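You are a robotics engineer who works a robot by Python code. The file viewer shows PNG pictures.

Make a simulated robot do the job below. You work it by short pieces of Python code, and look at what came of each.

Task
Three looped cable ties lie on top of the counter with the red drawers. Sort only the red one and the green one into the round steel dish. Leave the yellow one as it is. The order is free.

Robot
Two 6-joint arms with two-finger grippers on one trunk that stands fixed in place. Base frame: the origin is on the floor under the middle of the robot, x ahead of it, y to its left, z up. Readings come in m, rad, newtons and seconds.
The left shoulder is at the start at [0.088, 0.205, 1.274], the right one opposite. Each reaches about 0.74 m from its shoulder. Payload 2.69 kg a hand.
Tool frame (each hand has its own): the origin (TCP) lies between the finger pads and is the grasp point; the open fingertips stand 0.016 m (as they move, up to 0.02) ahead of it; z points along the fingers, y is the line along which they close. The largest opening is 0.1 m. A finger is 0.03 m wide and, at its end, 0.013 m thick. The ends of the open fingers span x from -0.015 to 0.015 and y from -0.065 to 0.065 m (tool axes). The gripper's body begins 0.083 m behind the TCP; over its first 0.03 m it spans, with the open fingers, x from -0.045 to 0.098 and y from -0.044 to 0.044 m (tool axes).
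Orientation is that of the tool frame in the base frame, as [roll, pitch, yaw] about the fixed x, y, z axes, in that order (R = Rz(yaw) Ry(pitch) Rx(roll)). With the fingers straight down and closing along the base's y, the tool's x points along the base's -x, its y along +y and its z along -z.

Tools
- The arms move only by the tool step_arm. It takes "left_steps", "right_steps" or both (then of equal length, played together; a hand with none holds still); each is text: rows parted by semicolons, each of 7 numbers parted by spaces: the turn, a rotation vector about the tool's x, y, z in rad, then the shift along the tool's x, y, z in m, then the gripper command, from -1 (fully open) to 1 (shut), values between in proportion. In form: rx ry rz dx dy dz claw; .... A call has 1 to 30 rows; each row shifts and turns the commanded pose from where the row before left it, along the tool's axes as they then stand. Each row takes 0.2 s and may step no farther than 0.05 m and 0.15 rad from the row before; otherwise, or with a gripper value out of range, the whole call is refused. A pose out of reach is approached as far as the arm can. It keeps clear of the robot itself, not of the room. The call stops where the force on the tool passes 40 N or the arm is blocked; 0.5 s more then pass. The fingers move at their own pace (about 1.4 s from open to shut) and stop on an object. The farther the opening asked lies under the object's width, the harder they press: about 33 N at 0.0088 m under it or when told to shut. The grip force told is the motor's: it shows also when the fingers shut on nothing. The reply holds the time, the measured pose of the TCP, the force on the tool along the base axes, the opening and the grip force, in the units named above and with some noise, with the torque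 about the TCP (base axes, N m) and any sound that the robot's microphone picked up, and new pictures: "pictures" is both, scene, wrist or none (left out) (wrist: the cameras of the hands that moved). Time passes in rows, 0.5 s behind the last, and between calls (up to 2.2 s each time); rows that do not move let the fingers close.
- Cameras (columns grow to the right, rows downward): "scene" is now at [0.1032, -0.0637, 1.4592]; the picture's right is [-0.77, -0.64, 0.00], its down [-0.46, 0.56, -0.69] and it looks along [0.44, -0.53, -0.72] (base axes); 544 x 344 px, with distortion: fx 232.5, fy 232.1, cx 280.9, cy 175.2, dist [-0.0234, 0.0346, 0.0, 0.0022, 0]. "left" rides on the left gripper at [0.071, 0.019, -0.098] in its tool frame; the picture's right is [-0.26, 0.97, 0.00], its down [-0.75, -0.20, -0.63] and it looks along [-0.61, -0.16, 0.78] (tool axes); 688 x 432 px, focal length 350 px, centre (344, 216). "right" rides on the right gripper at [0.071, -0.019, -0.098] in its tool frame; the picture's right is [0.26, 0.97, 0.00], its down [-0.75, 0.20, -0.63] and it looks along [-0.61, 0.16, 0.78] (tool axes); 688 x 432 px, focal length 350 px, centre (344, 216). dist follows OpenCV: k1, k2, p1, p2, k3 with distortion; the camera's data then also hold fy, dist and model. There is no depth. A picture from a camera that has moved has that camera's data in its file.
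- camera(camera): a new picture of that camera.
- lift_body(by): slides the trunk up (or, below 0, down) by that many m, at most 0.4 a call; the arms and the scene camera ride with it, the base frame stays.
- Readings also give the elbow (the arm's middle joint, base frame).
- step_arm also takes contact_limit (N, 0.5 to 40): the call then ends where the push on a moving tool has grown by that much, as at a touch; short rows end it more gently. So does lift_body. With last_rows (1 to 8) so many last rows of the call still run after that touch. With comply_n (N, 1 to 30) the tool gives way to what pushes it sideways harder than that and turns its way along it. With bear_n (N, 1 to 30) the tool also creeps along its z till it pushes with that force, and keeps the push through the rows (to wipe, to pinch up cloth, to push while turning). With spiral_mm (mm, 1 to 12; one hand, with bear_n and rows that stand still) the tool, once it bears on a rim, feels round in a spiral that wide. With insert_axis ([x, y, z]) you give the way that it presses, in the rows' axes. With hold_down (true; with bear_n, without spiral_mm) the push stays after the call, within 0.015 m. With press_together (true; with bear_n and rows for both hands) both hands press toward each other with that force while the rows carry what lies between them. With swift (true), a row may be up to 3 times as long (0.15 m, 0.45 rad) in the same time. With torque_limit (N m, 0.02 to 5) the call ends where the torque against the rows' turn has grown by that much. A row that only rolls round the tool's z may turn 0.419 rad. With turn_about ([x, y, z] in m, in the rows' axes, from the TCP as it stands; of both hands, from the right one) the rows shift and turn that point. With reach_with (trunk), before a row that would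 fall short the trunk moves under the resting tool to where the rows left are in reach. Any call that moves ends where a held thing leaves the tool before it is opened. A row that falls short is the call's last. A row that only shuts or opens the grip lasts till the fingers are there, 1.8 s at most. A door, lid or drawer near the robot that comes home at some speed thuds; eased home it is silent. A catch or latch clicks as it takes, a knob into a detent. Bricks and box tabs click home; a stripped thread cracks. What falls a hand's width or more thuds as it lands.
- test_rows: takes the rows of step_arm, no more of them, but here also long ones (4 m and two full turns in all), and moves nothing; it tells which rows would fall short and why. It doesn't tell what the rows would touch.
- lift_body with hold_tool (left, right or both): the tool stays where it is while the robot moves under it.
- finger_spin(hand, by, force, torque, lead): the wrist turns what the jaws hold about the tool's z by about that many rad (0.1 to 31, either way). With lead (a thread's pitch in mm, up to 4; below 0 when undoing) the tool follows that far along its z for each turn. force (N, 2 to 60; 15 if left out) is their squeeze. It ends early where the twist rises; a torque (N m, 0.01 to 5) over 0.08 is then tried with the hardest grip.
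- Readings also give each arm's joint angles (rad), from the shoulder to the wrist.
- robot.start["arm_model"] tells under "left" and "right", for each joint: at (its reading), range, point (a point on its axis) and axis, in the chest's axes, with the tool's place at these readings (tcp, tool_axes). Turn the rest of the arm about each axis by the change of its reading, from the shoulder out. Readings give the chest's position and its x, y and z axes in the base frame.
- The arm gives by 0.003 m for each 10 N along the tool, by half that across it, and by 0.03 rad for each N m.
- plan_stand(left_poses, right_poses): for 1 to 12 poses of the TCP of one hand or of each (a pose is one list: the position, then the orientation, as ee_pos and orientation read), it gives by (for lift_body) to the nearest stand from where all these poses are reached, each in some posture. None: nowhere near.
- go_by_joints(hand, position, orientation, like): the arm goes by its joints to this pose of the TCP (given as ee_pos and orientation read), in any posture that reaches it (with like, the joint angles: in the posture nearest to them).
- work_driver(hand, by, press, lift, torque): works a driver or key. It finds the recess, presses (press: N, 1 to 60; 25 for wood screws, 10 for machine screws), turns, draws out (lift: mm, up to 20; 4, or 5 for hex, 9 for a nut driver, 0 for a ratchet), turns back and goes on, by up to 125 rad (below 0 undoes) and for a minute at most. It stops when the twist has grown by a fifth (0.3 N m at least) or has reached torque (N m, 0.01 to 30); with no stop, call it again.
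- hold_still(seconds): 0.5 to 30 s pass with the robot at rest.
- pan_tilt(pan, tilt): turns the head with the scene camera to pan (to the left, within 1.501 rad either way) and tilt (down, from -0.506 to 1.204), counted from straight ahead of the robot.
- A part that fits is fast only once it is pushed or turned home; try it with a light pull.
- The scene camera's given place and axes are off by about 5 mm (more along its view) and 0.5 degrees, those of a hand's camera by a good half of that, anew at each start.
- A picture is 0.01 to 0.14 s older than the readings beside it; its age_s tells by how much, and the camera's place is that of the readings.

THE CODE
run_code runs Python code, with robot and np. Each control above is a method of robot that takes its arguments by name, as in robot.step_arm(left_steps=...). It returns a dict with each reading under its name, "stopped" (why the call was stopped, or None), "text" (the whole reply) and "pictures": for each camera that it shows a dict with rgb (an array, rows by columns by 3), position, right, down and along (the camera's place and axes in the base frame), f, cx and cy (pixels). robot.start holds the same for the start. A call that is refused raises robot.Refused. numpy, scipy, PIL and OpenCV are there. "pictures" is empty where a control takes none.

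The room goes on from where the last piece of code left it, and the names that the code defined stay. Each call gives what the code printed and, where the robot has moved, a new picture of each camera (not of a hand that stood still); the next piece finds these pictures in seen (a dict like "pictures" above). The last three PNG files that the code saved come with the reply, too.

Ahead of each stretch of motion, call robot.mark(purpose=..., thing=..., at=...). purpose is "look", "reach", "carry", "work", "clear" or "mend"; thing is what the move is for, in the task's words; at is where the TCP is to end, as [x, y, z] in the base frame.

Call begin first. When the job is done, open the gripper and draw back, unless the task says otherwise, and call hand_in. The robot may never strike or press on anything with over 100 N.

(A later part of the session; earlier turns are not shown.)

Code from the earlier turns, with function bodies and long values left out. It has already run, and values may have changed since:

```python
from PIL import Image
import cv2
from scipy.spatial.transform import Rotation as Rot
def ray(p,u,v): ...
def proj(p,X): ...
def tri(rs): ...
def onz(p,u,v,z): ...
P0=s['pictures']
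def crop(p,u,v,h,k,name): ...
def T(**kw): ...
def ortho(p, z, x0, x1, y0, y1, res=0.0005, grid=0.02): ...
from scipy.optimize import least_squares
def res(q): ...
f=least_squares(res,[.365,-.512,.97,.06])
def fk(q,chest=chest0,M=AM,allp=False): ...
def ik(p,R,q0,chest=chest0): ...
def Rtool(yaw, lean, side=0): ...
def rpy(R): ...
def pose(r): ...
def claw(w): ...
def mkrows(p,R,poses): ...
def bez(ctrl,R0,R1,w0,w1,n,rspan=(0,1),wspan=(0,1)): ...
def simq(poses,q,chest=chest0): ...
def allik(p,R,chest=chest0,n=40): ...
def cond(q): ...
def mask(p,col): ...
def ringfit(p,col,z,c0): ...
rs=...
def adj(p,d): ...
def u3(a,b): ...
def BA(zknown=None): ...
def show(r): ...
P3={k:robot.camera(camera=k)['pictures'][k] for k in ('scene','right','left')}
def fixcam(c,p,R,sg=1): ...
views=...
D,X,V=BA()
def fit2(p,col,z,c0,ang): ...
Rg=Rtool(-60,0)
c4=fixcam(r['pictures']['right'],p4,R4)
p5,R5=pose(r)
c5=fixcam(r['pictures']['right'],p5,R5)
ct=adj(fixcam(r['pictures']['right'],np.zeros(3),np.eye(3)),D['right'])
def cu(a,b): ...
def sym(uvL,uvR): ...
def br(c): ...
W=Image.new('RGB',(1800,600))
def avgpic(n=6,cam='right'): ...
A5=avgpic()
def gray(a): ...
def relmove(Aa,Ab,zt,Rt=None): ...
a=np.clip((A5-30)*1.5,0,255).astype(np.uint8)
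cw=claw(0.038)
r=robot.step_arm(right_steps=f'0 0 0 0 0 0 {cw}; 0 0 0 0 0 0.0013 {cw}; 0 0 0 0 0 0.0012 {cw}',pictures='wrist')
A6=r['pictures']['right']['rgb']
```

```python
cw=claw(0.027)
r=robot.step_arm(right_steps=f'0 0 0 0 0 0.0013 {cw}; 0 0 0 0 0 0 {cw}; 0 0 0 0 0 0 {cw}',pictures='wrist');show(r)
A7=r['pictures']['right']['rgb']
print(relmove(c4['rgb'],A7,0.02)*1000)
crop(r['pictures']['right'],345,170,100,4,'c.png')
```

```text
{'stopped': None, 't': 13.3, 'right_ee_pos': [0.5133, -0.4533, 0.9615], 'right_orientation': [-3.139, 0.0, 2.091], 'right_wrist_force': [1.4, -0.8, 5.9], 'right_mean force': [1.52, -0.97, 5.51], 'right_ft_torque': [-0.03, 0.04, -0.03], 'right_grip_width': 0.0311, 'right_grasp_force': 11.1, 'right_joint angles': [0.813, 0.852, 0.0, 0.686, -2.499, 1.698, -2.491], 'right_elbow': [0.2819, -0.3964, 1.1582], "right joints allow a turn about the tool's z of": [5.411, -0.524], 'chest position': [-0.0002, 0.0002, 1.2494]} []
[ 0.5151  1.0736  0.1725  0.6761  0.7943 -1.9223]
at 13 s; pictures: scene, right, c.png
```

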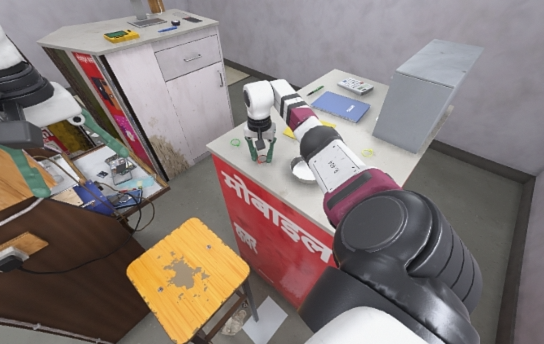

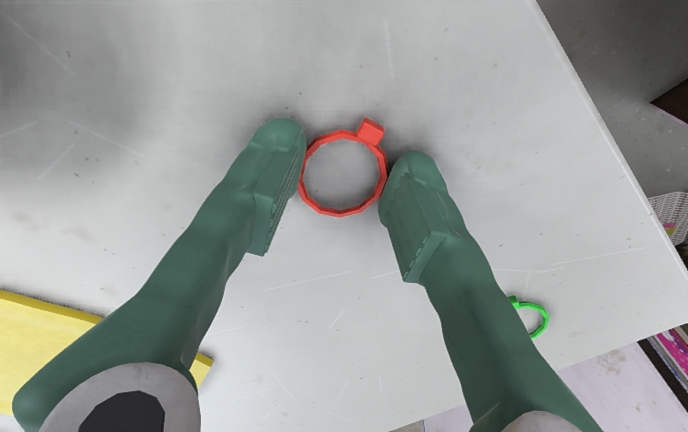

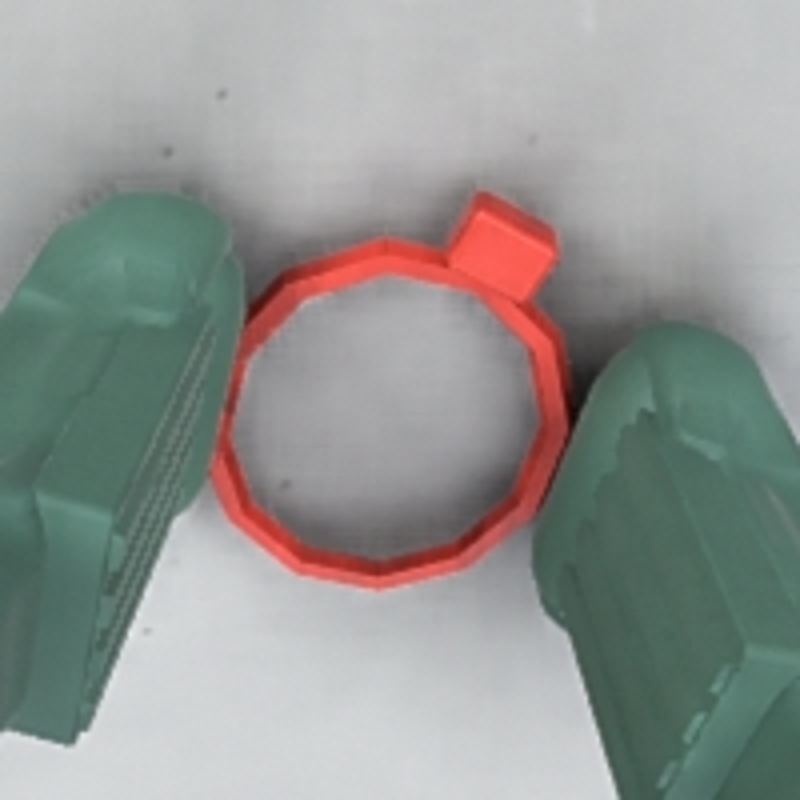

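```python
Image.fromarray(np.hstack([ortho(adj(c,d),0.946,0.28,0.46,-0.60,-0.42,0.0003) for c,d in ((seen['scene'],D['scene']),(P0['scene'],D['scene']),(views['r0'][1],D['right']+V['r0']))])).save('o1.png')
pc=np.array([0.513,-0.453,0.960]);dish=np.array([0.366,-0.503,0.970]);Rdi=Rtool(-52,0)
up=pc+[0,0,0.006]
carry=[(pc+[0,0,0.0025],Rg,0.027),(up,Rg,0.027)]+bez([up,up+[0,0,0.06],(up+dish)/2+[0,0,0.06],dish+[0,0,0.075],dish],Rg,Rdi,0.027,0.027,13,rspan=(0.1,0.85))
simq(carry,np.array(r['right_joint angles']))
rows=mkrows(pc,Rg,carry);print(robot.test_rows(right_steps=rows)['text'])
```

```text
[ 0.513  -0.453   0.9625] [ 0.81  0.85  0.    0.69 -2.49  1.7  -2.49] 0.0 elbow [ 0.28  -0.399  1.159]
[ 0.513 -0.453  0.966] [ 0.81  0.86  0.    0.7  -2.49  1.71 -2.49] 0.0 elbow [ 0.28  -0.399  1.16 ]
[ 0.5127 -0.4531  0.9725] [ 0.81  0.87  0.    0.72 -2.49  1.73 -2.48] 0.0 elbow [ 0.279 -0.401  1.162]
[ 0.5102 -0.4539  0.9834] [ 0.81  0.88  0.    0.75 -2.47  1.76 -2.47] 0.0 elbow [ 0.277 -0.404  1.165]
[ 0.5029 -0.4564  0.9965] [ 0.79  0.91  0.    0.82 -2.44  1.81 -2.46] 0.0 elbow [ 0.27  -0.411  1.166]
[ 0.4893 -0.4611  1.0086] [ 0.75  0.96  0.    0.9  -2.38  1.85 -2.45] 0.0 elbow [ 0.258 -0.422  1.167]
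[ 0.4707 -0.4674  1.0175] [ 0.68  1.02  0.    1.   -2.3   1.89 -2.43] 0.0 elbow [ 0.241 -0.435  1.167]
[ 0.4494 -0.4746  1.023 ] [ 0.61  1.08  0.    1.09 -2.21  1.89 -2.42] 0.0 elbow [ 0.22  -0.449  1.169]
[ 0.4269 -0.4823  1.0248] [ 0.51  1.15  0.    1.16 -2.11  1.88 -2.41] 0.0 elbow [ 0.197 -0.462  1.172]
[ 0.405  -0.4897  1.0225] [ 0.41  1.22  0.    1.23 -2.01  1.83 -2.41] 0.0 elbow [ 0.173 -0.474  1.177]
[ 0.3861 -0.4962  1.0147] [ 0.31  1.27  0.    1.27 -1.93  1.77 -2.41] 0.0 elbow [ 0.152 -0.481  1.182]
[ 0.3734 -0.5005  1.0016] [ 0.23  1.29  0.    1.3  -1.89  1.71 -2.43] 0.0 elbow [ 0.138 -0.485  1.182]
[ 0.3678 -0.5024  0.9875] [ 0.19  1.28  0.    1.3  -1.89  1.67 -2.44] 0.0 elbow [ 0.131 -0.485  1.177]
[ 0.3662 -0.5029  0.9765] [ 0.18  1.26  0.    1.29 -1.91  1.65 -2.45] 0.0 elbow [ 0.13  -0.484  1.171]
[ 0.366 -0.503  0.97 ] [ 0.17  1.25  0.    1.29 -1.92  1.64 -2.45] 0.0 elbow [ 0.129 -0.482  1.167]
every row is in reach
at 13 s; pictures: scene, o1.png
```

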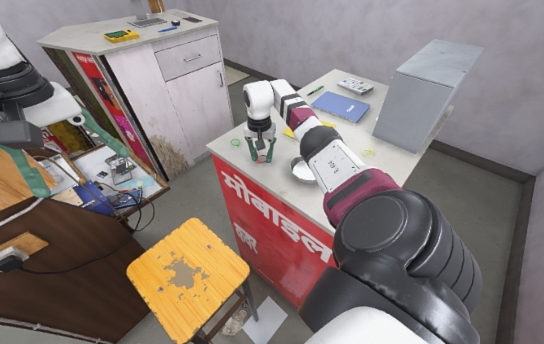

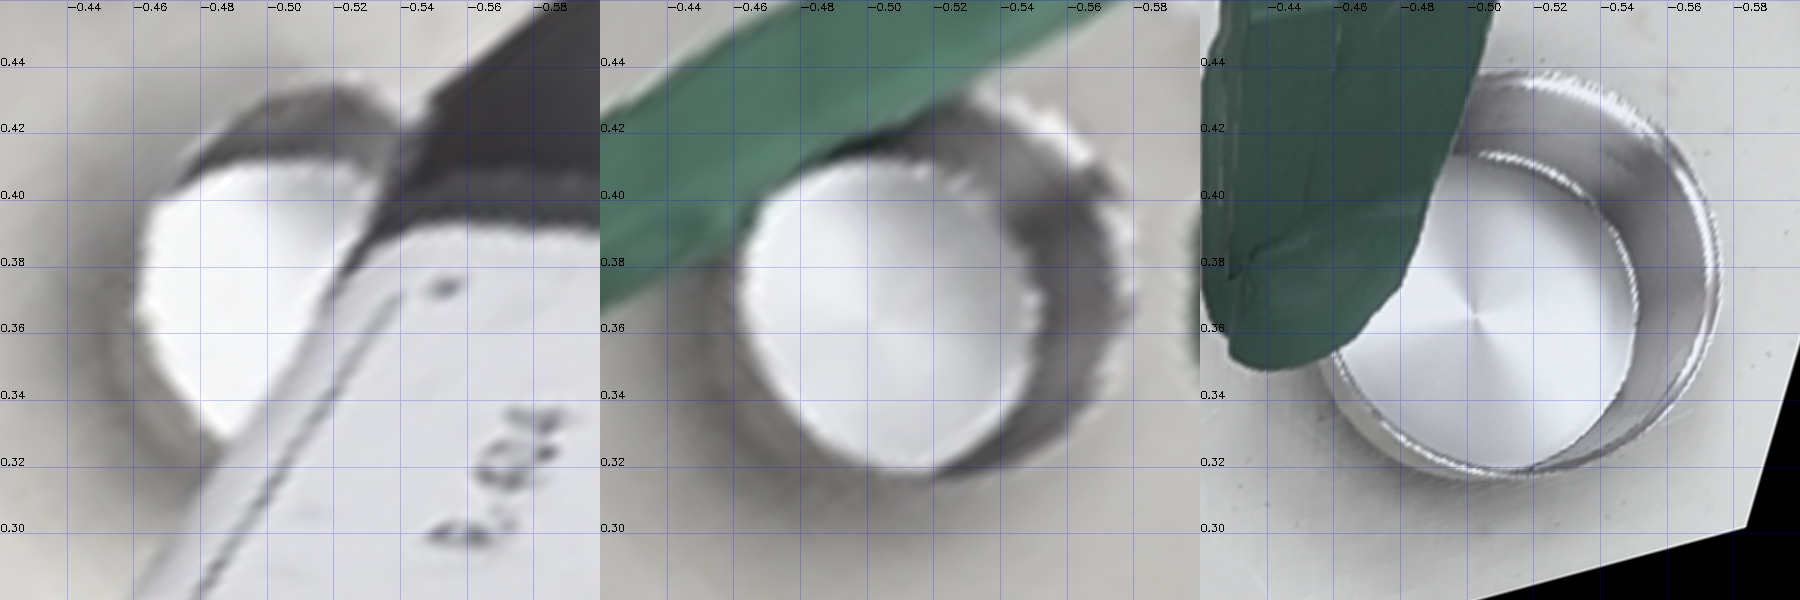

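```python
dred=dish+0.012*Rdi[:,0]
carry=[(pc+[0,0,0.0025],Rg,0.027),(up,Rg,0.027)]+bez([up,up+[0,0,0.06],(up+dred)/2+[0,0,0.06],dred+[0,0,0.075],dred],Rg,Rdi,0.027,0.027,13,rspan=(0.1,0.85))
robot.mark(purpose='carry',thing='red cable tie',at=[float(v) for v in dred])
r=robot.step_arm(right_steps=mkrows(pc,Rg,carry));show(r);print(dred)
```

```text
{'stopped': 'stopped in row 4 (right hand): the held thing left the tool; the commanded pose is now the measured one', 't': 14.2, 'right_ee_pos': [0.5132, -0.4521, 0.9717], 'right_orientation': [-3.139, 0.0, 2.091], 'right_wrist_force': [0.1, -0.3, 0.0], 'right_ft_torque': [-0.01, -0.03, -0.01], 'right_grip_width': 0.0271, 'right_grasp_force': 0.0, 'right_joint angles': [0.813, 0.864, 0.0, 0.717, -2.489, 1.73, -2.48], 'right_elbow': [0.2784, -0.4001, 1.1613], "right joints allow a turn about the tool's z of": [5.411, -0.524], 'chest position': [0.0016, -0.0007, 1.2508]} []
[ 0.3586 -0.4935  0.97  ]
at 14 s; pictures: scene, right
```

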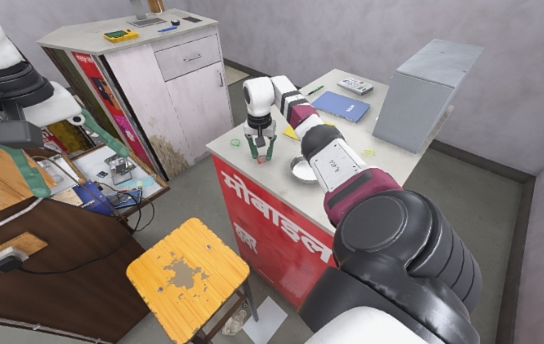

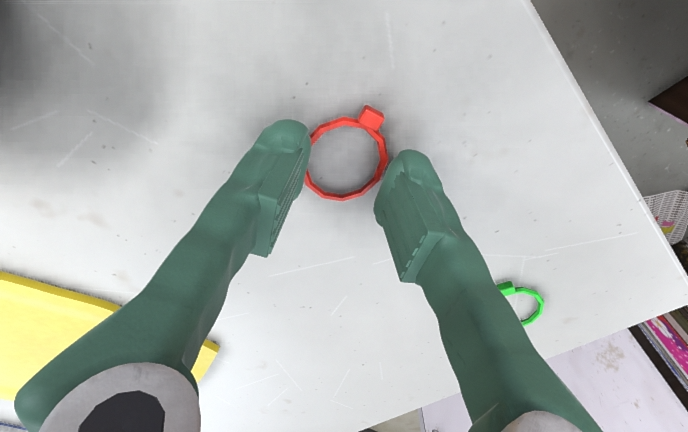

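```python
p8,R8=pose(r);c8=fixcam(r['pictures']['right'],p8,R8);c8['rgb']=avgpic(4).astype(np.uint8)
def tie_boxes(x,y,ang,a,b,t,h,h0,h1,hw,hh,z):
    B=[];c,s_=np.cos(ang),np.sin(ang);M=np.array([[c,-s_],[s_,c]])
    P=np.array([[a*np.cos(k*np.pi/6),b*np.sin(k*np.pi/6)] for k in range(13)])
    for k in range(12):
        e=P[k+1]-P[k];e/=np.linalg.norm(e);n=np.array([e[1],-e[0]]);ex=e*t*0.13
        B.append((np.array([P[k]-ex+n*t/2,P[k+1]+ex+n*t/2,P[k+1]+ex-n*t/2,P[k]-ex-n*t/2]),h))
    B.append((np.array([[h0,-hw/2],[h1,-hw/2],[h1,hw/2],[h0,hw/2]]),hh))
    return [np.vstack([np.c_[Q@M.T+[x,y],np.full(4,z)],np.c_[Q@M.T+[x,y],np.full(4,z+H)]]) for Q,H in B]
def sdf_img(cam,B,U,Vv):
    out=np.full(U.shape,1e3)
    for b in B:
        uv=proj(cam,b);H=uv[cv2.convexHull(uv.astype(np.float32),returnPoints=False)[:,0]];cen=H.mean(0);d=np.full(U.shape,-1e3)
        for i in range(len(H)):
            e=H[(i+1)%len(H)]-H[i];n=np.array([e[1],-e[0]])/(np.linalg.norm(e)+1e-12)
            if n@(cen-H[i])>0:n=-n
            d=np.maximum(d,(U-H[i,0])*n[0]+(Vv-H[i,1])*n[1])
        out=np.minimum(out,d)
    return out
zc=0.9435
sets=[(adj(c4,D['right']),'red',(.514,-.454,1.83)),(adj(views['r1'][1],D['right']),'red',(.5845,-.4297,1.645)),(adj(views['r1'][1],D['right']),'green',(.6455,-.454,2.80)),(adj(views['r2'][1],D['right']),'green',(.646,-.454,2.80))]
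W=Image.new('RGB',(1800,900))
W.paste(crop(P3['right'],382,220,36,12,None),(0,0));W.paste(crop(P0['left'],68,193,36,12,None),(900,0));W.save('c.png')
data=[]
for cam,col,x0 in sets:
    a=cam['rgb'].astype(float);m=mask(cam,col);uv=proj(cam,[x0[0],x0[1],zc])[0];v,u=np.nonzero(m);k=np.hypot(u-uv[0],v-uv[1])<80;u,v=u[k],v[k]
    sl=(slice(v.min()-4,v.max()+5),slice(u.min()-4,min(u.max()+5,405 if cam is sets[3][0] else 999)))
    ch=a[sl][...,2] # blue channel is low on both ties
    oth=a[sl][...,0 if col=='red' else 1]
    sat=np.clip((oth-ch)/(oth+1),0,1);al=np.clip(sat/np.percentile(sat[sat>.25],40),0,1)
    Vv,U=np.mgrid[sl];data.append((cam,U,Vv,al))
def rs(q):
    o=[]
    for i,(cam,U,Vv,al) in enumerate(data):
        d=sdf_img(cam,tie_boxes(*q[9+3*i:12+3*i],*q[:8],zc),U,Vv)-q[8]*1000
        o.append((1/(1+np.exp(np.clip(d/0.35,-30,30)))-al).ravel())
    return np.concatenate(o)
f=least_squares(rs,np.r_[.0187,.0156,.002,.003,.018,.026,.009,.004,0,np.ravel([x[2] for x in sets])],x_scale=np.r_[[.001]*9,[.001,.001,.05]*4],max_nfev=30)
print(dict(zip('a b t h h0 h1 hw hh dil'.split(),(f.x[:9]*1000).round(2))),f.x[9:])
tie=f.x[:8]
a=np.clip((c8['rgb'].astype(float)-30)*2.2,0,255).astype(np.uint8)
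W=Image.new('RGB',(1800,900))
W.paste(crop({'rgb':a},280,160,50,9,None),(0,0));W.paste(crop({'rgb':a},410,195,50,9,None),(900,0));W.save('d.png')
```

```text
Traceback (most recent call last):
  File "code27", line 2, in <module>
    p8,R8=pose(r);c8=fixcam(r['pictures']['right'],p8,R8);c8['rgb']=avgpic(4).astype(np.uint8)
                            ~~~~~~~~~~~~~^^^^^^^^^
KeyError: 'right'
at 14 s; pictures: none, as the robot has not moved
```

```python
p8,R8=pose(r);c8=fixcam(robot.camera(camera='right')['pictures']['right'],p8,R8);c8['rgb']=avgpic(4).astype(np.uint8)
def tie_boxes(x,y,ang,a,b,t,h,h0,h1,hw,hh,z):
    B=[];c,s_=np.cos(ang),np.sin(ang);M=np.array([[c,-s_],[s_,c]])
    P=np.array([[a*np.cos(k*np.pi/6),b*np.sin(k*np.pi/6)] for k in range(13)])
    for k in range(12):
        e=P[k+1]-P[k];e/=np.linalg.norm(e);n=np.array([e[1],-e[0]]);ex=e*t*0.13
        B.append((np.array([P[k]-ex+n*t/2,P[k+1]+ex+n*t/2,P[k+1]+ex-n*t/2,P[k]-ex-n*t/2]),h))
    B.append((np.array([[h0,-hw/2],[h1,-hw/2],[h1,hw/2],[h0,hw/2]]),hh))
    return [np.vstack([np.c_[Q@M.T+[x,y],np.full(4,z)],np.c_[Q@M.T+[x,y],np.full(4,z+H)]]) for Q,H in B]
def sdf_img(cam,B,U,Vv):
    out=np.full(U.shape,1e3)
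    for b in B:
        uv=proj(cam,b);H=uv[cv2.convexHull(uv.astype(np.float32),returnPoints=False)[:,0]];cen=H.mean(0);d=np.full(U.shape,-1e3)
        for i in range(len(H)):
            e=H[(i+1)%len(H)]-H[i];n=np.array([e[1],-e[0]])/(np.linalg.norm(e)+1e-12)
            if n@(cen-H[i])>0:n=-n
            d=np.maximum(d,(U-H[i,0])*n[0]+(Vv-H[i,1])*n[1])
        out=np.minimum(out,d)
    return out
zc=0.9435
sets=[(adj(c4,D['right']),'red',(.514,-.454,1.83)),(adj(views['r1'][1],D['right']),'red',(.5845,-.4297,1.645)),(adj(views['r1'][1],D['right']),'green',(.6455,-.454,2.80)),(adj(views['r2'][1],D['right']),'green',(.646,-.454,2.80))]
W=Image.new('RGB',(1800,900))
W.paste(crop(P3['right'],382,220,36,12,None),(0,0));W.paste(crop(P0['left'],68,193,36,12,None),(900,0));W.save('c.png')
data=[]
for cam,col,x0 in sets:
    a=cam['rgb'].astype(float);m=mask(cam,col);uv=proj(cam,[x0[0],x0[1],zc])[0];v,u=np.nonzero(m);k=np.hypot(u-uv[0],v-uv[1])<80;u,v=u[k],v[k]
    sl=(slice(v.min()-4,v.max()+5),slice(u.min()-4,min(u.max()+5,405 if cam is sets[3][0] else 999)))
    ch=a[sl][...,2] # blue channel is low on both ties
    oth=a[sl][...,0 if col=='red' else 1]
    sat=np.clip((oth-ch)/(oth+1),0,1);al=np.clip(sat/np.percentile(sat[sat>.25],40),0,1)
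    Vv,U=np.mgrid[sl];data.append((cam,U,Vv,al))
def rs(q):
    o=[]
    for i,(cam,U,Vv,al) in enumerate(data):
        d=sdf_img(cam,tie_boxes(*q[9+3*i:12+3*i],*q[:8],zc),U,Vv)-q[8]*1000
        o.append((1/(1+np.exp(np.clip(d/0.35,-30,30)))-al).ravel())
    return np.concatenate(o)
f=least_squares(rs,np.r_[.0187,.0156,.002,.003,.018,.026,.009,.004,0,np.ravel([x[2] for x in sets])],x_scale=np.r_[[.001]*9,[.001,.001,.05]*4],max_nfev=30)
print(dict(zip('a b t h h0 h1 hw hh dil'.split(),(f.x[:9]*1000).round(2))),f.x[9:])
tie=f.x[:8]
a=np.clip((c8['rgb'].astype(float)-30)*2.2,0,255).astype(np.uint8)
W=Image.new('RGB',(1800,900))
W.paste(crop({'rgb':a},280,160,50,9,None),(0,0));W.paste(crop({'rgb':a},410,195,50,9,None),(900,0));W.save('d.png')
```

```text
{'a': np.float64(17.84), 'b': np.float64(15.79), 't': np.float64(2.8), 'h': np.float64(1.2), 'h0': np.float64(19.06), 'h1': np.float64(24.28), 'hw': np.float64(7.61), 'hh': np.float64(4.3), 'dil': np.float64(0.4)} [ 0.5153 -0.4551  1.8189  0.5849 -0.4302  1.6605  0.6467 -0.4546  2.8099  0.6464 -0.4545  2.8165]
at 14 s; pictures: c.png, d.png
```

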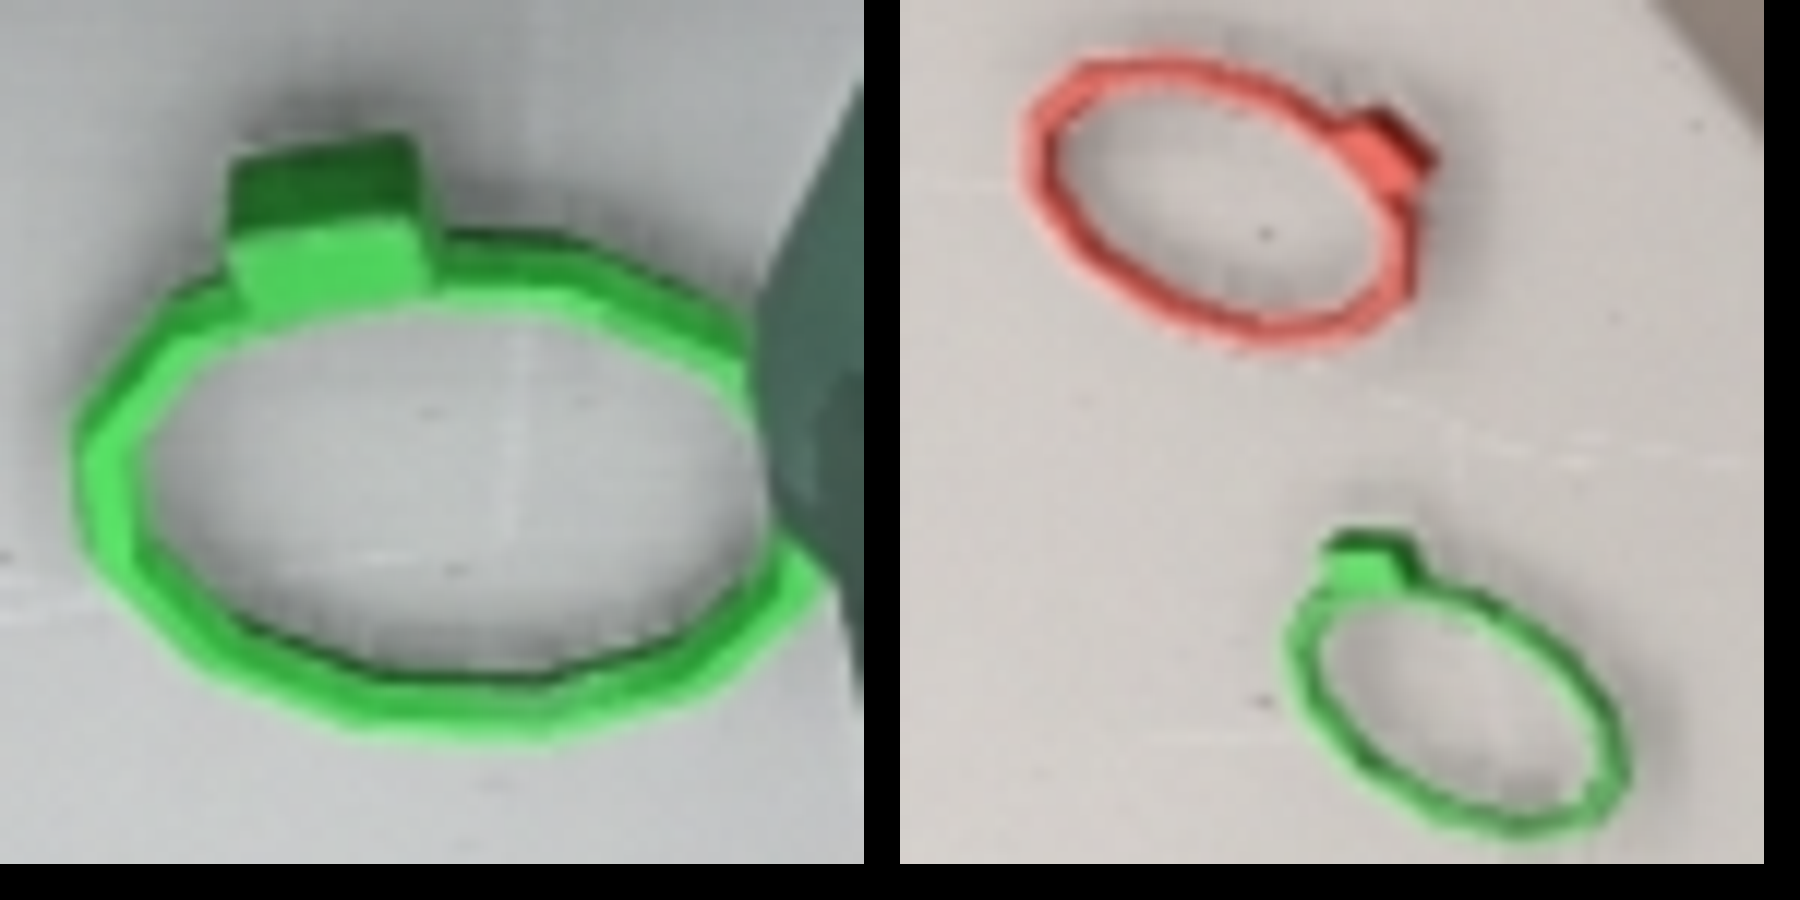

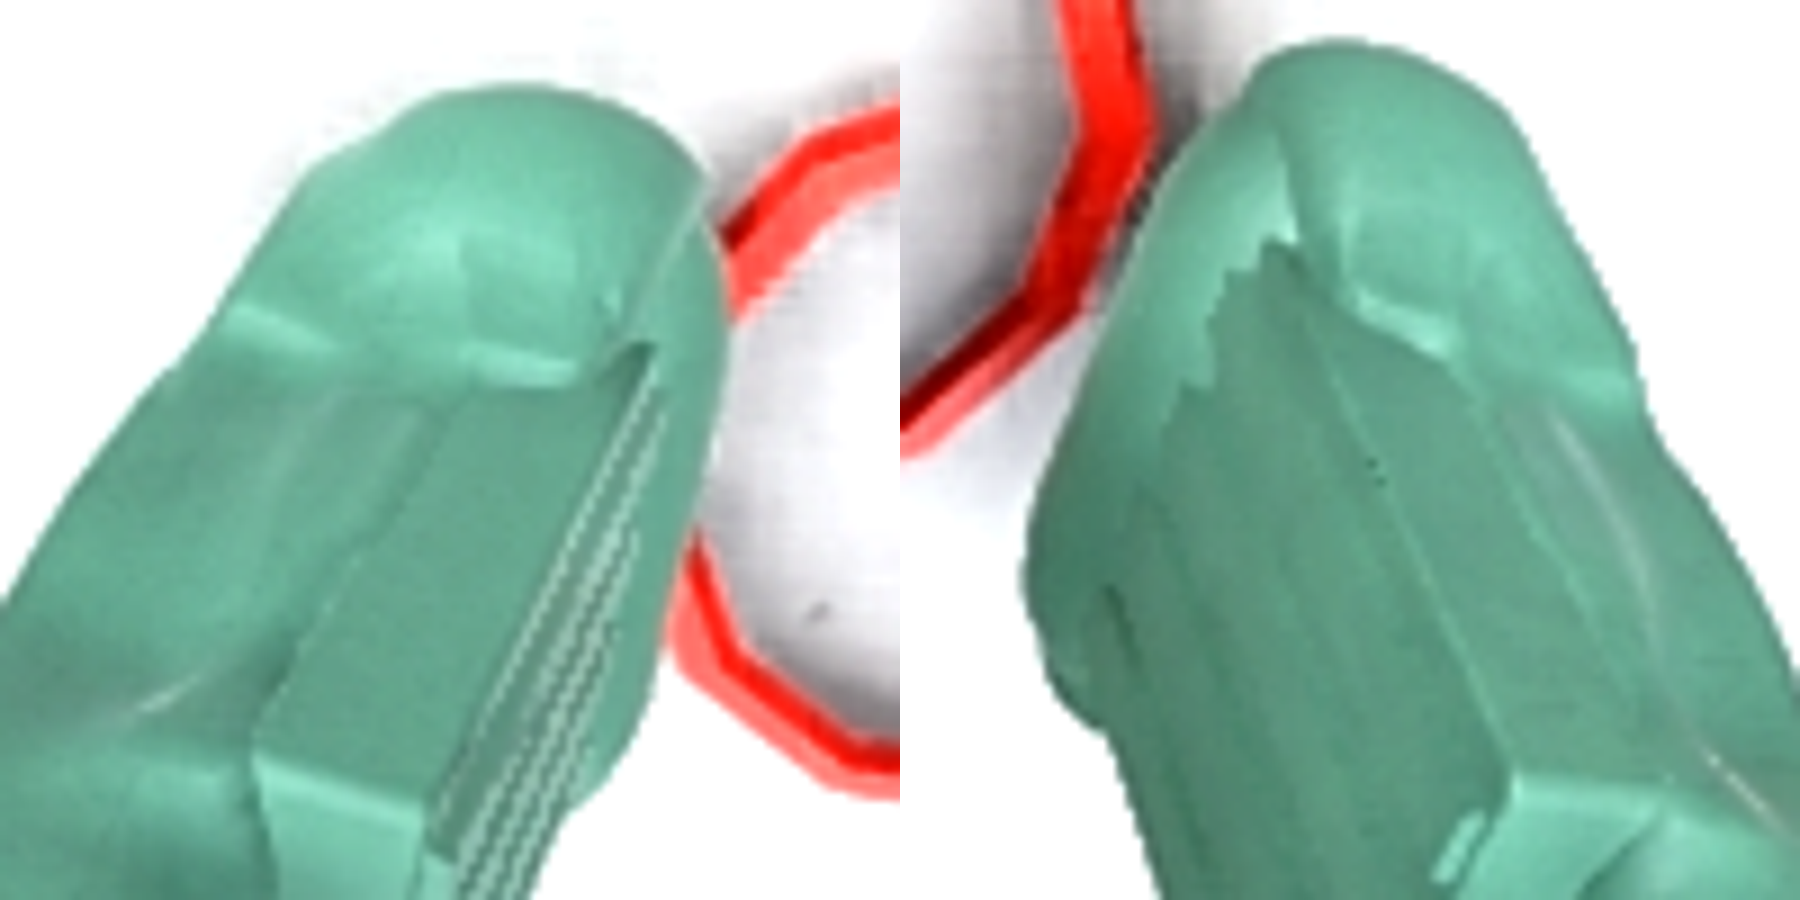

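```python
def uL(a,b): return (230+a/9-.5,110+b/9-.5)
def uR(a,b): return (360+(a-900)/9-.5,145+b/9-.5)
inner=[(-1,uL(*x)) for x in [(715,235),(730,300),(725,380),(700,490),(675,600),(652,695),(635,745)]]+[(1,uR(*x)) for x in [(1240,98),(1190,140),(1140,220),(1090,340),(1045,470),(1023,560),(1035,630)]]
outer=[(-1,uL(*x)) for x in [(440,92),(520,83),(600,95),(660,128),(708,180),(600,785),(568,810)]]+[(1,uR(*x)) for x in [(1255,72),(1300,45),(1345,38),(1420,55),(1500,105),(1050,685),(1080,720),(1103,733)]]
def rayseg(o,d,A,B):
    tt=np.linspace(0,1,200)[:,None];Q=A+(B-A)*tt
    return np.linalg.norm(np.cross(Q-o,d),axis=1).min()
for nm,S in (('inner',inner),('outer',outer),('all',inner+outer)):
    def rs(q):
        x0,yc,z,l,rr,y0=q
        return [rayseg(*ray(ct,*uv),np.array([x0-l,y0+sg*yc,z]),np.array([x0+l,y0+sg*yc,z]))-rr for sg,uv in S]+[y0*0.3]
    f=least_squares(rs,[0,.02,.013,.008,.006,0],x_scale=.001);print(nm,(f.x*1000).round(2),(f.fun*1000).round(2))
# head corners (top face) in the touch picture A7 (crop 245,70, x4)
for uv in ((484,208),(556,248),(528,303),(450,262)): print(onz(ct,*cu(*uv),0.0195-0.0043))
ca=dict(ct);ca['rgb']=A7
```

```text
inner [ 0.05 21.78 12.97  7.57  7.82 -0.07] [ 0.16 -0.02 -0.07 -0.04 -0.   -0.02  0.02 -0.1  -0.11  0.12  0.19 -0.09 -0.08  0.04 -0.02]
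outer [ 0.41 21.62 12.68  9.65  6.98 -0.27] [ 0.18 -0.19 -0.07  0.12  0.37  0.01 -0.35 -0.12  0.05 -0.02 -0.25  0.06  0.03  0.13  0.04 -0.08]
all [ 3.48 21.01  7.67  8.01  7.61 -1.02] [-0.26 -0.14  0.09  0.12  0.15  0.13  0.05 -0.55 -0.25  0.22  0.29  0.02 -0.16 -0.28 -0.04 -0.12  0.12  0.27  0.36 -0.32 -0.5  -0.05  0.22  0.18 -0.12 -0.16
  0.23  0.31  0.18 -0.3 ]
[0.0218 0.0014 0.0152]
[0.02   0.0083 0.0152]
[0.0145 0.0077 0.0152]
[0.0165 0.0001 0.0152]
at 14 s; pictures: none, as the robot has not moved
```

```python
zt=0.017
print('W',[onz(ct,*cu(*uv),zt)[:2] for uv in ((210,440),(228,360),(577,425),(548,505))])
a=np.clip((A6.astype(float)-30)*1.2,0,255).astype(np.uint8)
def toolortho(rgb,z,x0=-.03,x1=.035,y0=-.03,y1=.03,res=0.00008):
    c=dict(ct);c['rgb']=rgb;return ortho(c,z,x0,x1,y0,y1,res,0.005)
Image.fromarray(np.hstack([toolortho(a,0.0168),toolortho(a,0.0157)])).save('c.png')
cc=adj(c8,D['right'])
Image.fromarray(ortho(cc,0.943+0.0043,0.48,0.54,-0.48,-0.42,0.00008,0.005)).save('d.png')
print(ringfit(cc,'red',0.9448,np.array([.514,-.454])))
```

```text
W [array([-0.0076, -0.0163]), array([ 0.0013, -0.0163]), array([0.0029, 0.0166]), array([-0.0065,  0.0169])]
(array([ 0.5139, -0.4528,  0.0186,  0.0149,  1.9206]), array([ 0.5075, -0.4311]))
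at 14 s; pictures: c.png, d.png
```

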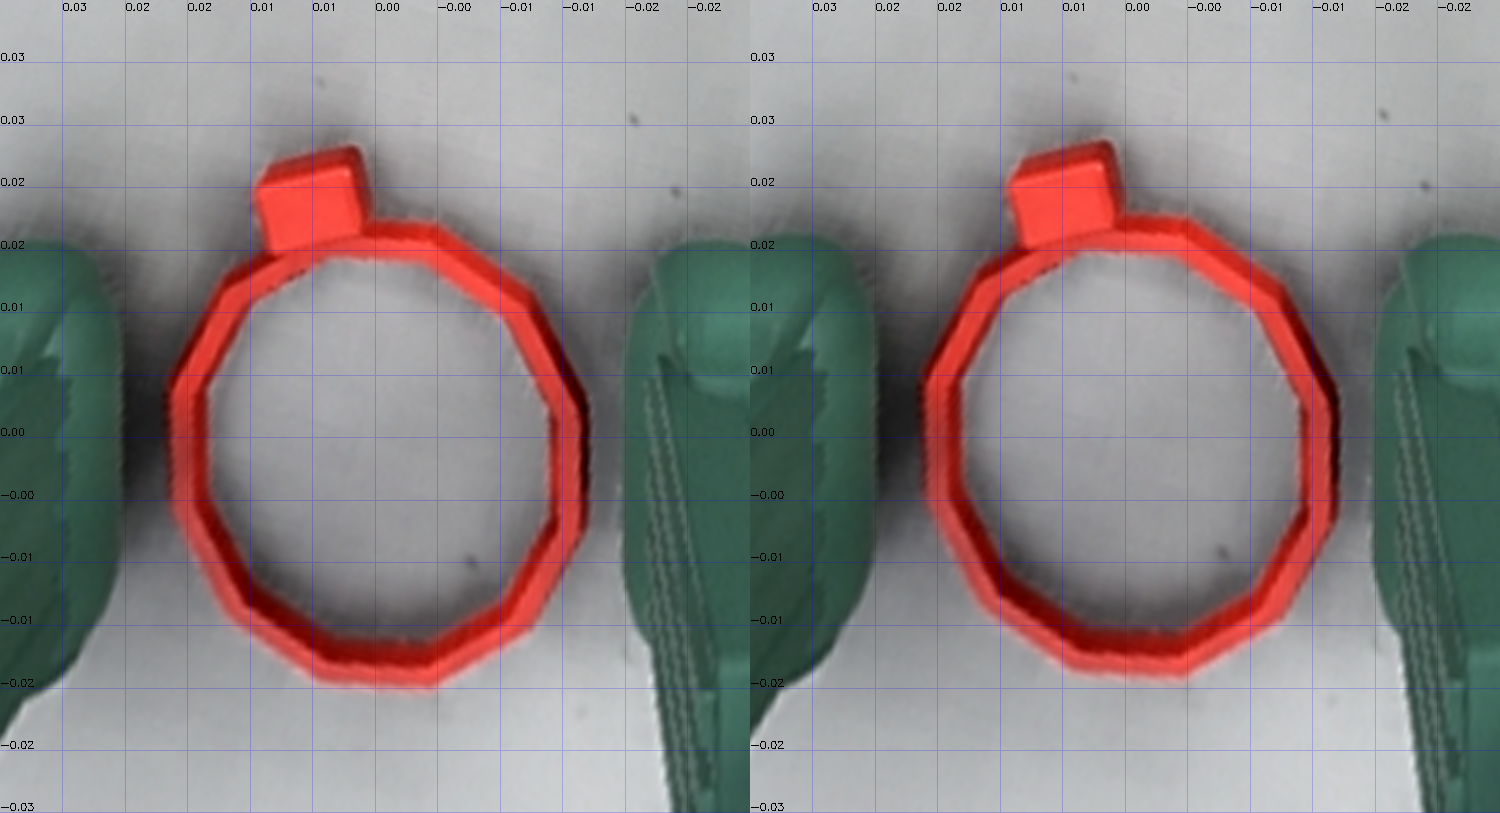

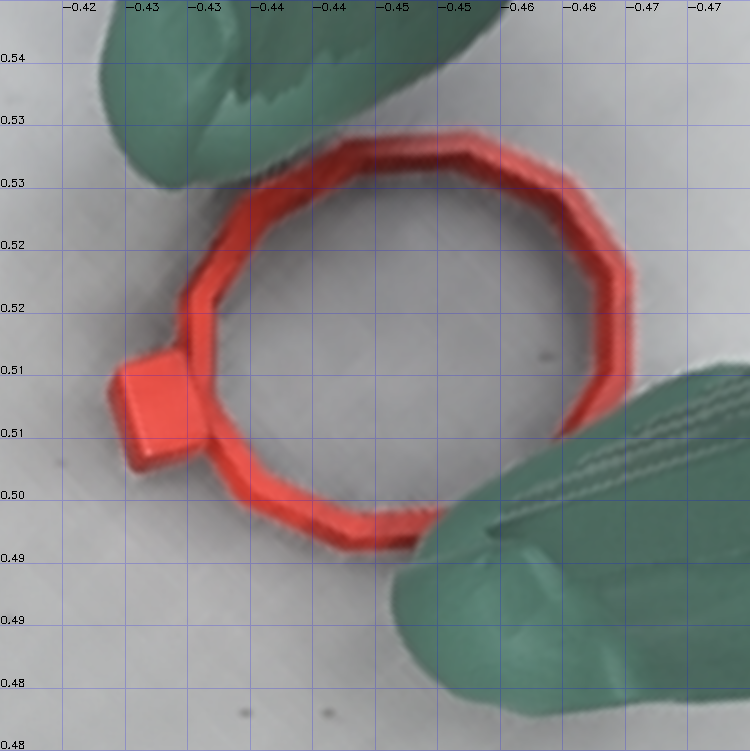

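```python
Rh=Rtool(-73,-3)
sph=np.array([-0.0075,0,0.0125])
gh=np.array([0.5070,-0.4311,0.9505])-Rh@sph
th=gh+[0,0,0.002]
path=bez([p8,p8+[-0.002,0.008,0.003],th+[0,0,0.014],th],R8,Rh,0.027,0.019,6,rspan=(0,0.8),wspan=(0,0.1))
rows=mkrows(p8,R8,path);tr=robot.test_rows(right_steps=rows)['text'];print(tr)
if 'would fall short' not in tr:
    robot.mark(purpose='mend',thing='red cable tie',at=[float(v) for v in gh])
    r=robot.step_arm(right_steps=rows,pictures='wrist');show(r);print(th)
    def toolview(r,z,x0=-.045,x1=.02,y0=-.03,y1=.03,res=0.00008,rgb=None):
        # top view in a level frame under the TCP; x along the tool's level x, y along the tool's y
        p,R=pose(r);c=adj(fixcam(r['pictures']['right'] if rgb is None else dict(ct,rgb=rgb),p,R),D['right'])
        y=R[:,1]*[1,1,0];y/=np.linalg.norm(y);M=np.stack([np.cross(y,[0,0,-1]),y,[0,0,-1]])
        c=dict(c);c['position']=M@(c['position']-p)
        for k in('right','down','along'):c[k]=M@c[k]
        return ortho(c,p[2]-z,x0,x1,y0,y1,res,0.005)
    Image.fromarray(toolview(r,0.943+0.0043)).save('c.png')
```

```text
every row is in reach
{'stopped': None, 't': 15.8, 'right_ee_pos': [0.5059, -0.4265, 0.966], 'right_orientation': [-3.138, -0.052, 1.873], 'right_wrist_force': [-0.5, 0.6, -0.8], 'right_ft_torque': [0.0, 0.0, 0.01], 'right_grip_width': 0.0187, 'right_grasp_force': 0.1, 'right_joint angles': [0.759, 0.84, 0.0, 0.82, -2.431, 1.784, -2.185], 'right_elbow': [0.2719, -0.4004, 1.1453], "right joints allow a turn about the tool's z of": [5.061, -0.698], 'chest position': [0.0017, -0.0008, 1.2509]} []
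[ 0.505  -0.4246  0.9654]
at 16 s; pictures: scene, right, c.png
```

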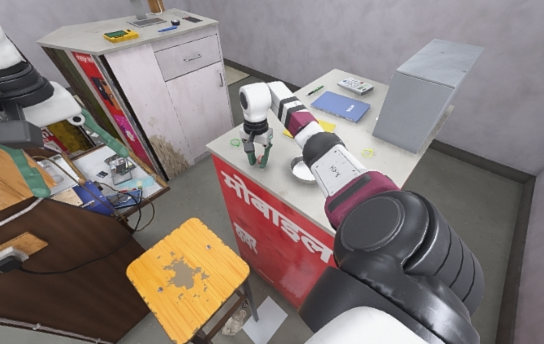

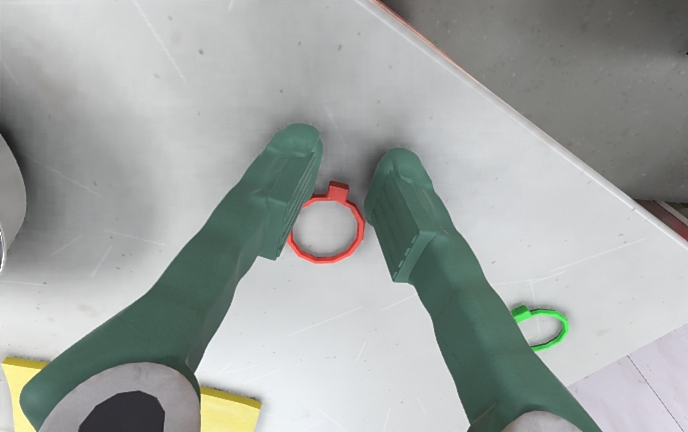

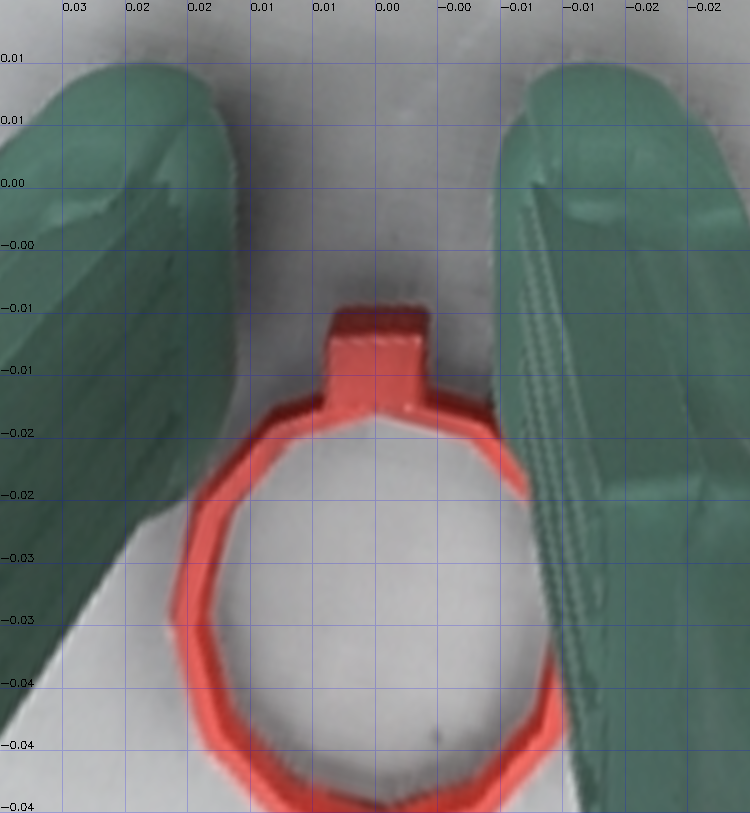

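```python
def rel(R,steps):
    # steps: (base-frame shift, width)
    return '; '.join(' '.join(f'{v:.5f}' for v in [0,0,0,*(R.T@np.array(d,float)),claw(w)]) for d,w in steps)
ex=Rh[:,0]*[1,1,0];ex/=np.linalg.norm(ex)
r=robot.step_arm(right_steps=rel(Rh,[(-0.0014*ex+[0,0,-.0012],.015),([0,0,-.002],.015),([0,0,-.0018],.015)]),pictures='wrist');show(r)
Image.fromarray(toolview(r,0.943+0.0043)).save('c.png')
```

```text
{'stopped': None, 't': 16.6, 'right_ee_pos': [0.5044, -0.4255, 0.9599], 'right_orientation': [-3.138, -0.052, 1.873], 'right_wrist_force': [-0.3, 0.4, 0.2], 'right_ft_torque': [0.02, 0.0, 0.0], 'right_grip_width': 0.015, 'right_grasp_force': 0.0, 'right_joint angles': [0.757, 0.836, 0.0, 0.808, -2.435, 1.772, -2.194], 'right_elbow': [0.2718, -0.3982, 1.1437], "right joints allow a turn about the tool's z of": [5.061, -0.698], 'chest position': [0.0015, -0.0006, 1.2509]} []
at 17 s; pictures: scene, right, c.png
```

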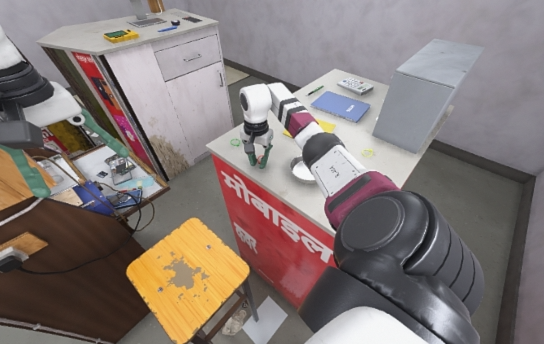

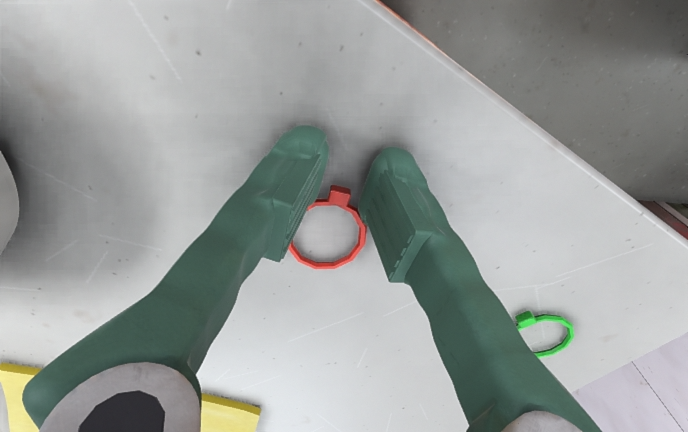

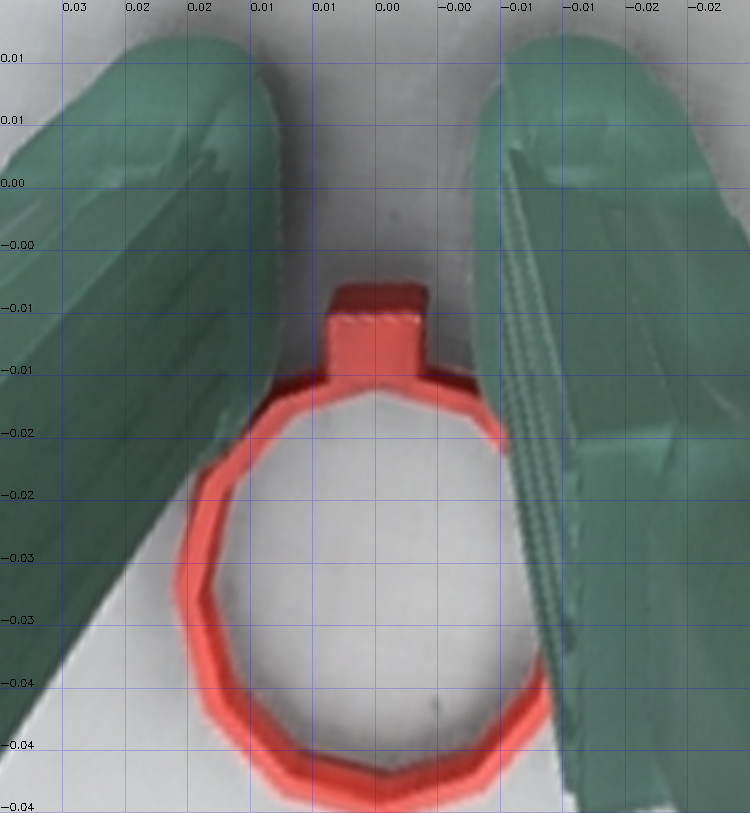

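```python
A9=seen['right']['rgb']
r=robot.step_arm(right_steps=rel(Rh,[([0,0,-.0008],.012)]*6),contact_limit=3.5,pictures='wrist');show(r)
A10=r['pictures']['right']['rgb']
Image.fromarray(toolview(r,0.943+0.0043)).save('c.png')
```

```text
{'stopped': "stopped in row 3 (right hand): the force on the tool changed by as much as was asked; the commanded pose now lies on the row's line, as far along as the tool got", 't': 17.8, 'right_ee_pos': [0.5048, -0.4253, 0.9596], 'right_orientation': [-3.139, -0.052, 1.873], 'right_wrist_force': [0.5, -0.3, 1.2], 'right_ft_torque': [0.02, -0.02, 0.01], 'right_grip_width': 0.012, 'right_grasp_force': 0.0, 'right_joint angles': [0.759, 0.836, 0.0, 0.805, -2.435, 1.77, -2.196], 'right_elbow': [0.2711, -0.3983, 1.1439], "right joints allow a turn about the tool's z of": [5.061, -0.698], 'chest position': [0.0015, -0.0004, 1.2508]} []
at 18 s; pictures: scene, c.png
```

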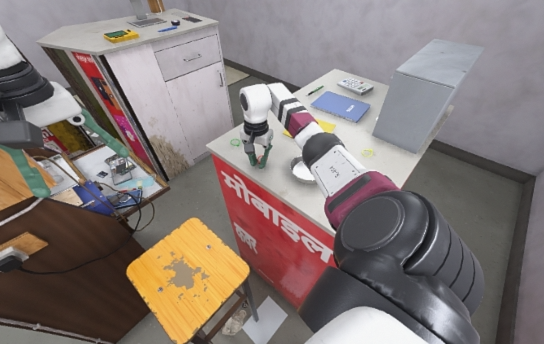

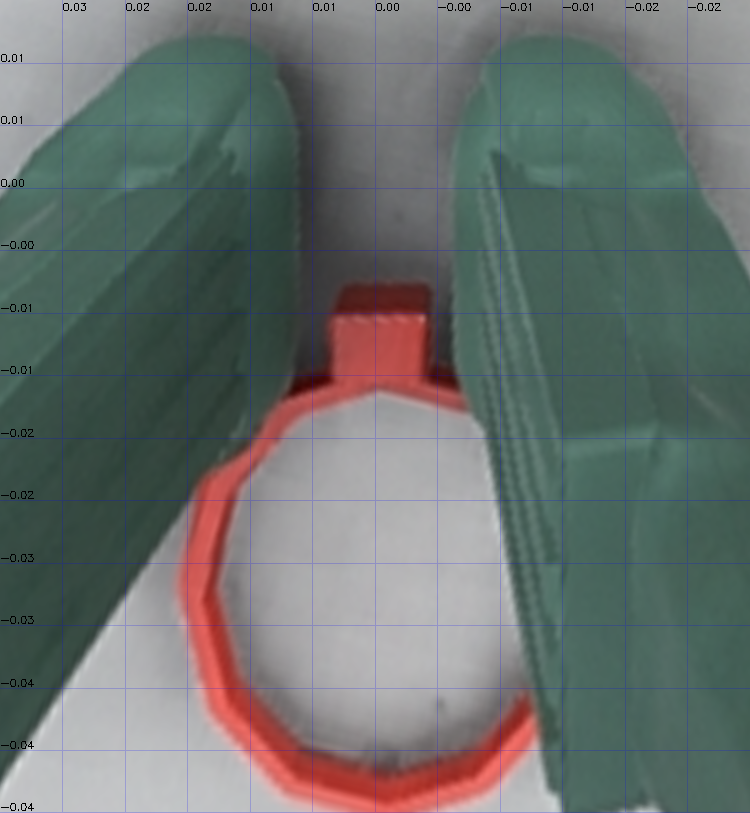

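```python
wg=0.0052
r=robot.step_arm(right_steps=rel(Rh,[([0,0,-.0016],.012),([0,0,-.0011],wg),([0,0,0],wg),([0,0,0],wg),([0,0,0],wg)]),pictures='wrist');show(r)
A11=r['pictures']['right']['rgb']
Image.fromarray(toolview(r,0.943+0.0043)).save('c.png')
```

```text
{'stopped': None, 't': 18.8, 'right_ee_pos': [0.5056, -0.4264, 0.9597], 'right_orientation': [3.139, -0.048, 1.874], 'right_wrist_force': [-1.4, 1.7, 3.8], 'right_mean force': [-0.92, 0.28, 4.8], 'right_ft_torque': [0.01, 0.06, -0.03], 'right_grip_width': 0.0073, 'right_grasp_force': 23.7, 'right_joint angles': [0.754, 0.836, 0.0, 0.808, -2.435, 1.763, -2.194], 'right_elbow': [0.2708, -0.4005, 1.1432], "right joints allow a turn about the tool's z of": [5.061, -0.698], 'chest position': [-0.0014, 0.0016, 1.2501]} []
at 19 s; pictures: scene, right, c.png
```

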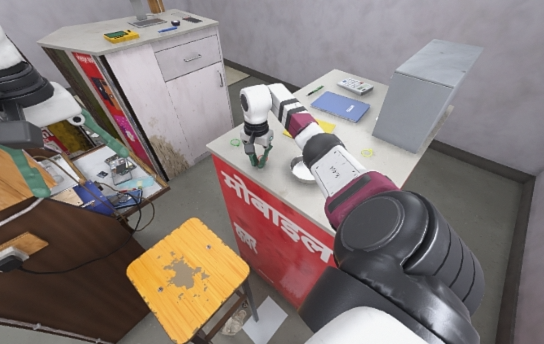

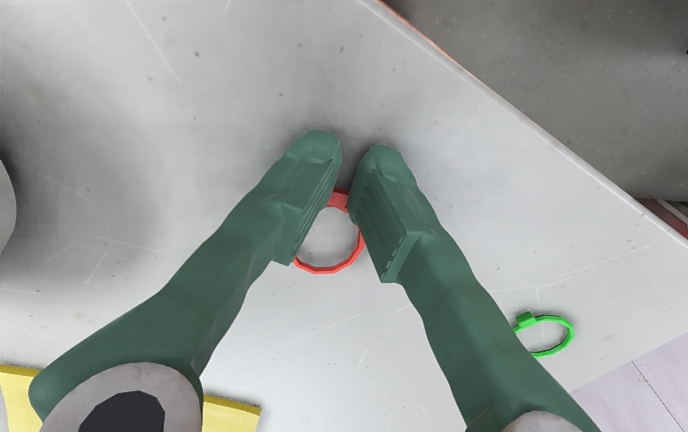

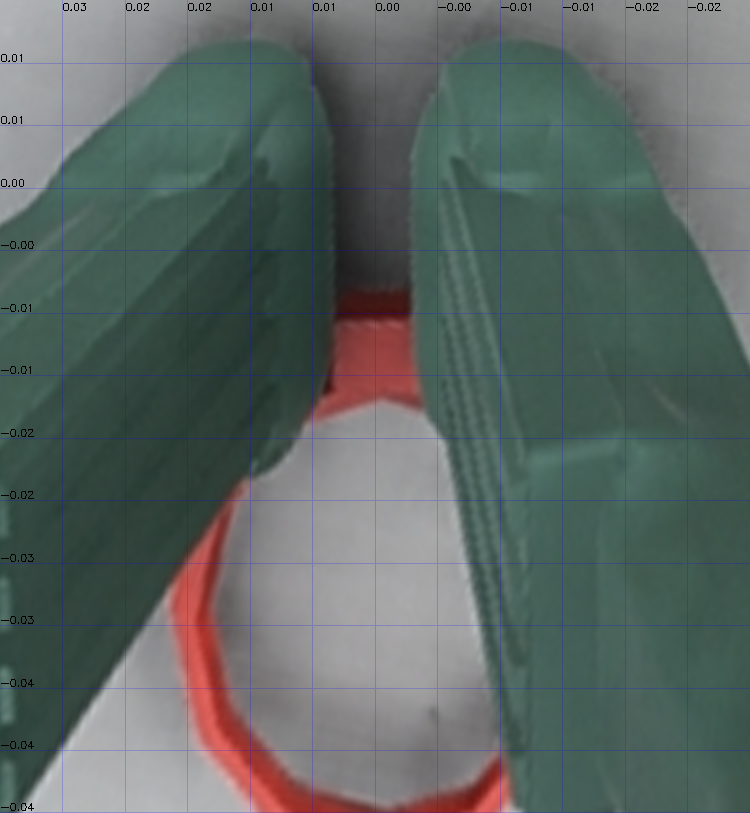

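```python
pc=np.array([0.505,-0.4257,0.9570]);Rdi=Rtool(-68,-3)
exd=Rdi[:,0]*[1,1,0];exd/=np.linalg.norm(exd)
dred=np.array([0.366,-0.503,0.968])+0.009*exd
up=pc+[0,0,0.006]
carry=[(pc+[0,0,0.0025],Rh,wg),(up,Rh,wg)]+bez([up,up+[0,0,0.07],(up+dred)/2+[0,0,0.075],dred+[0,0,0.10],dred],Rh,Rdi,wg,wg,13,rspan=(0.1,0.85))
rows=mkrows(pc,Rh,carry);tr=robot.test_rows(right_steps=rows)['text'];print(tr)
if 'would fall short' not in tr:
    robot.mark(purpose='carry',thing='red cable tie',at=[float(v) for v in dred])
    r=robot.step_arm(right_steps=rows,pictures='wrist');show(r);print(dred)
```

```text
every row is in reach
{'stopped': None, 't': 22.2, 'right_ee_pos': [0.3626, -0.4944, 0.9698], 'right_orientation': [3.139, -0.05, 1.954], 'right_wrist_force': [0.6, -1.1, 3.2], 'right_ft_torque': [-0.1, 0.0, 0.02], 'right_grip_width': 0.0073, 'right_grasp_force': 27.4, 'right_joint angles': [0.176, 1.243, 0.0, 1.276, -1.885, 1.669, -2.178], 'right_elbow': [0.1306, -0.4816, 1.1612], "right joints allow a turn about the tool's z of": [5.061, -0.698], 'chest position': [-0.0009, 0.0011, 1.2502]} []
[ 0.3626 -0.4947  0.968 ]
at 22 s; pictures: scene, right
```

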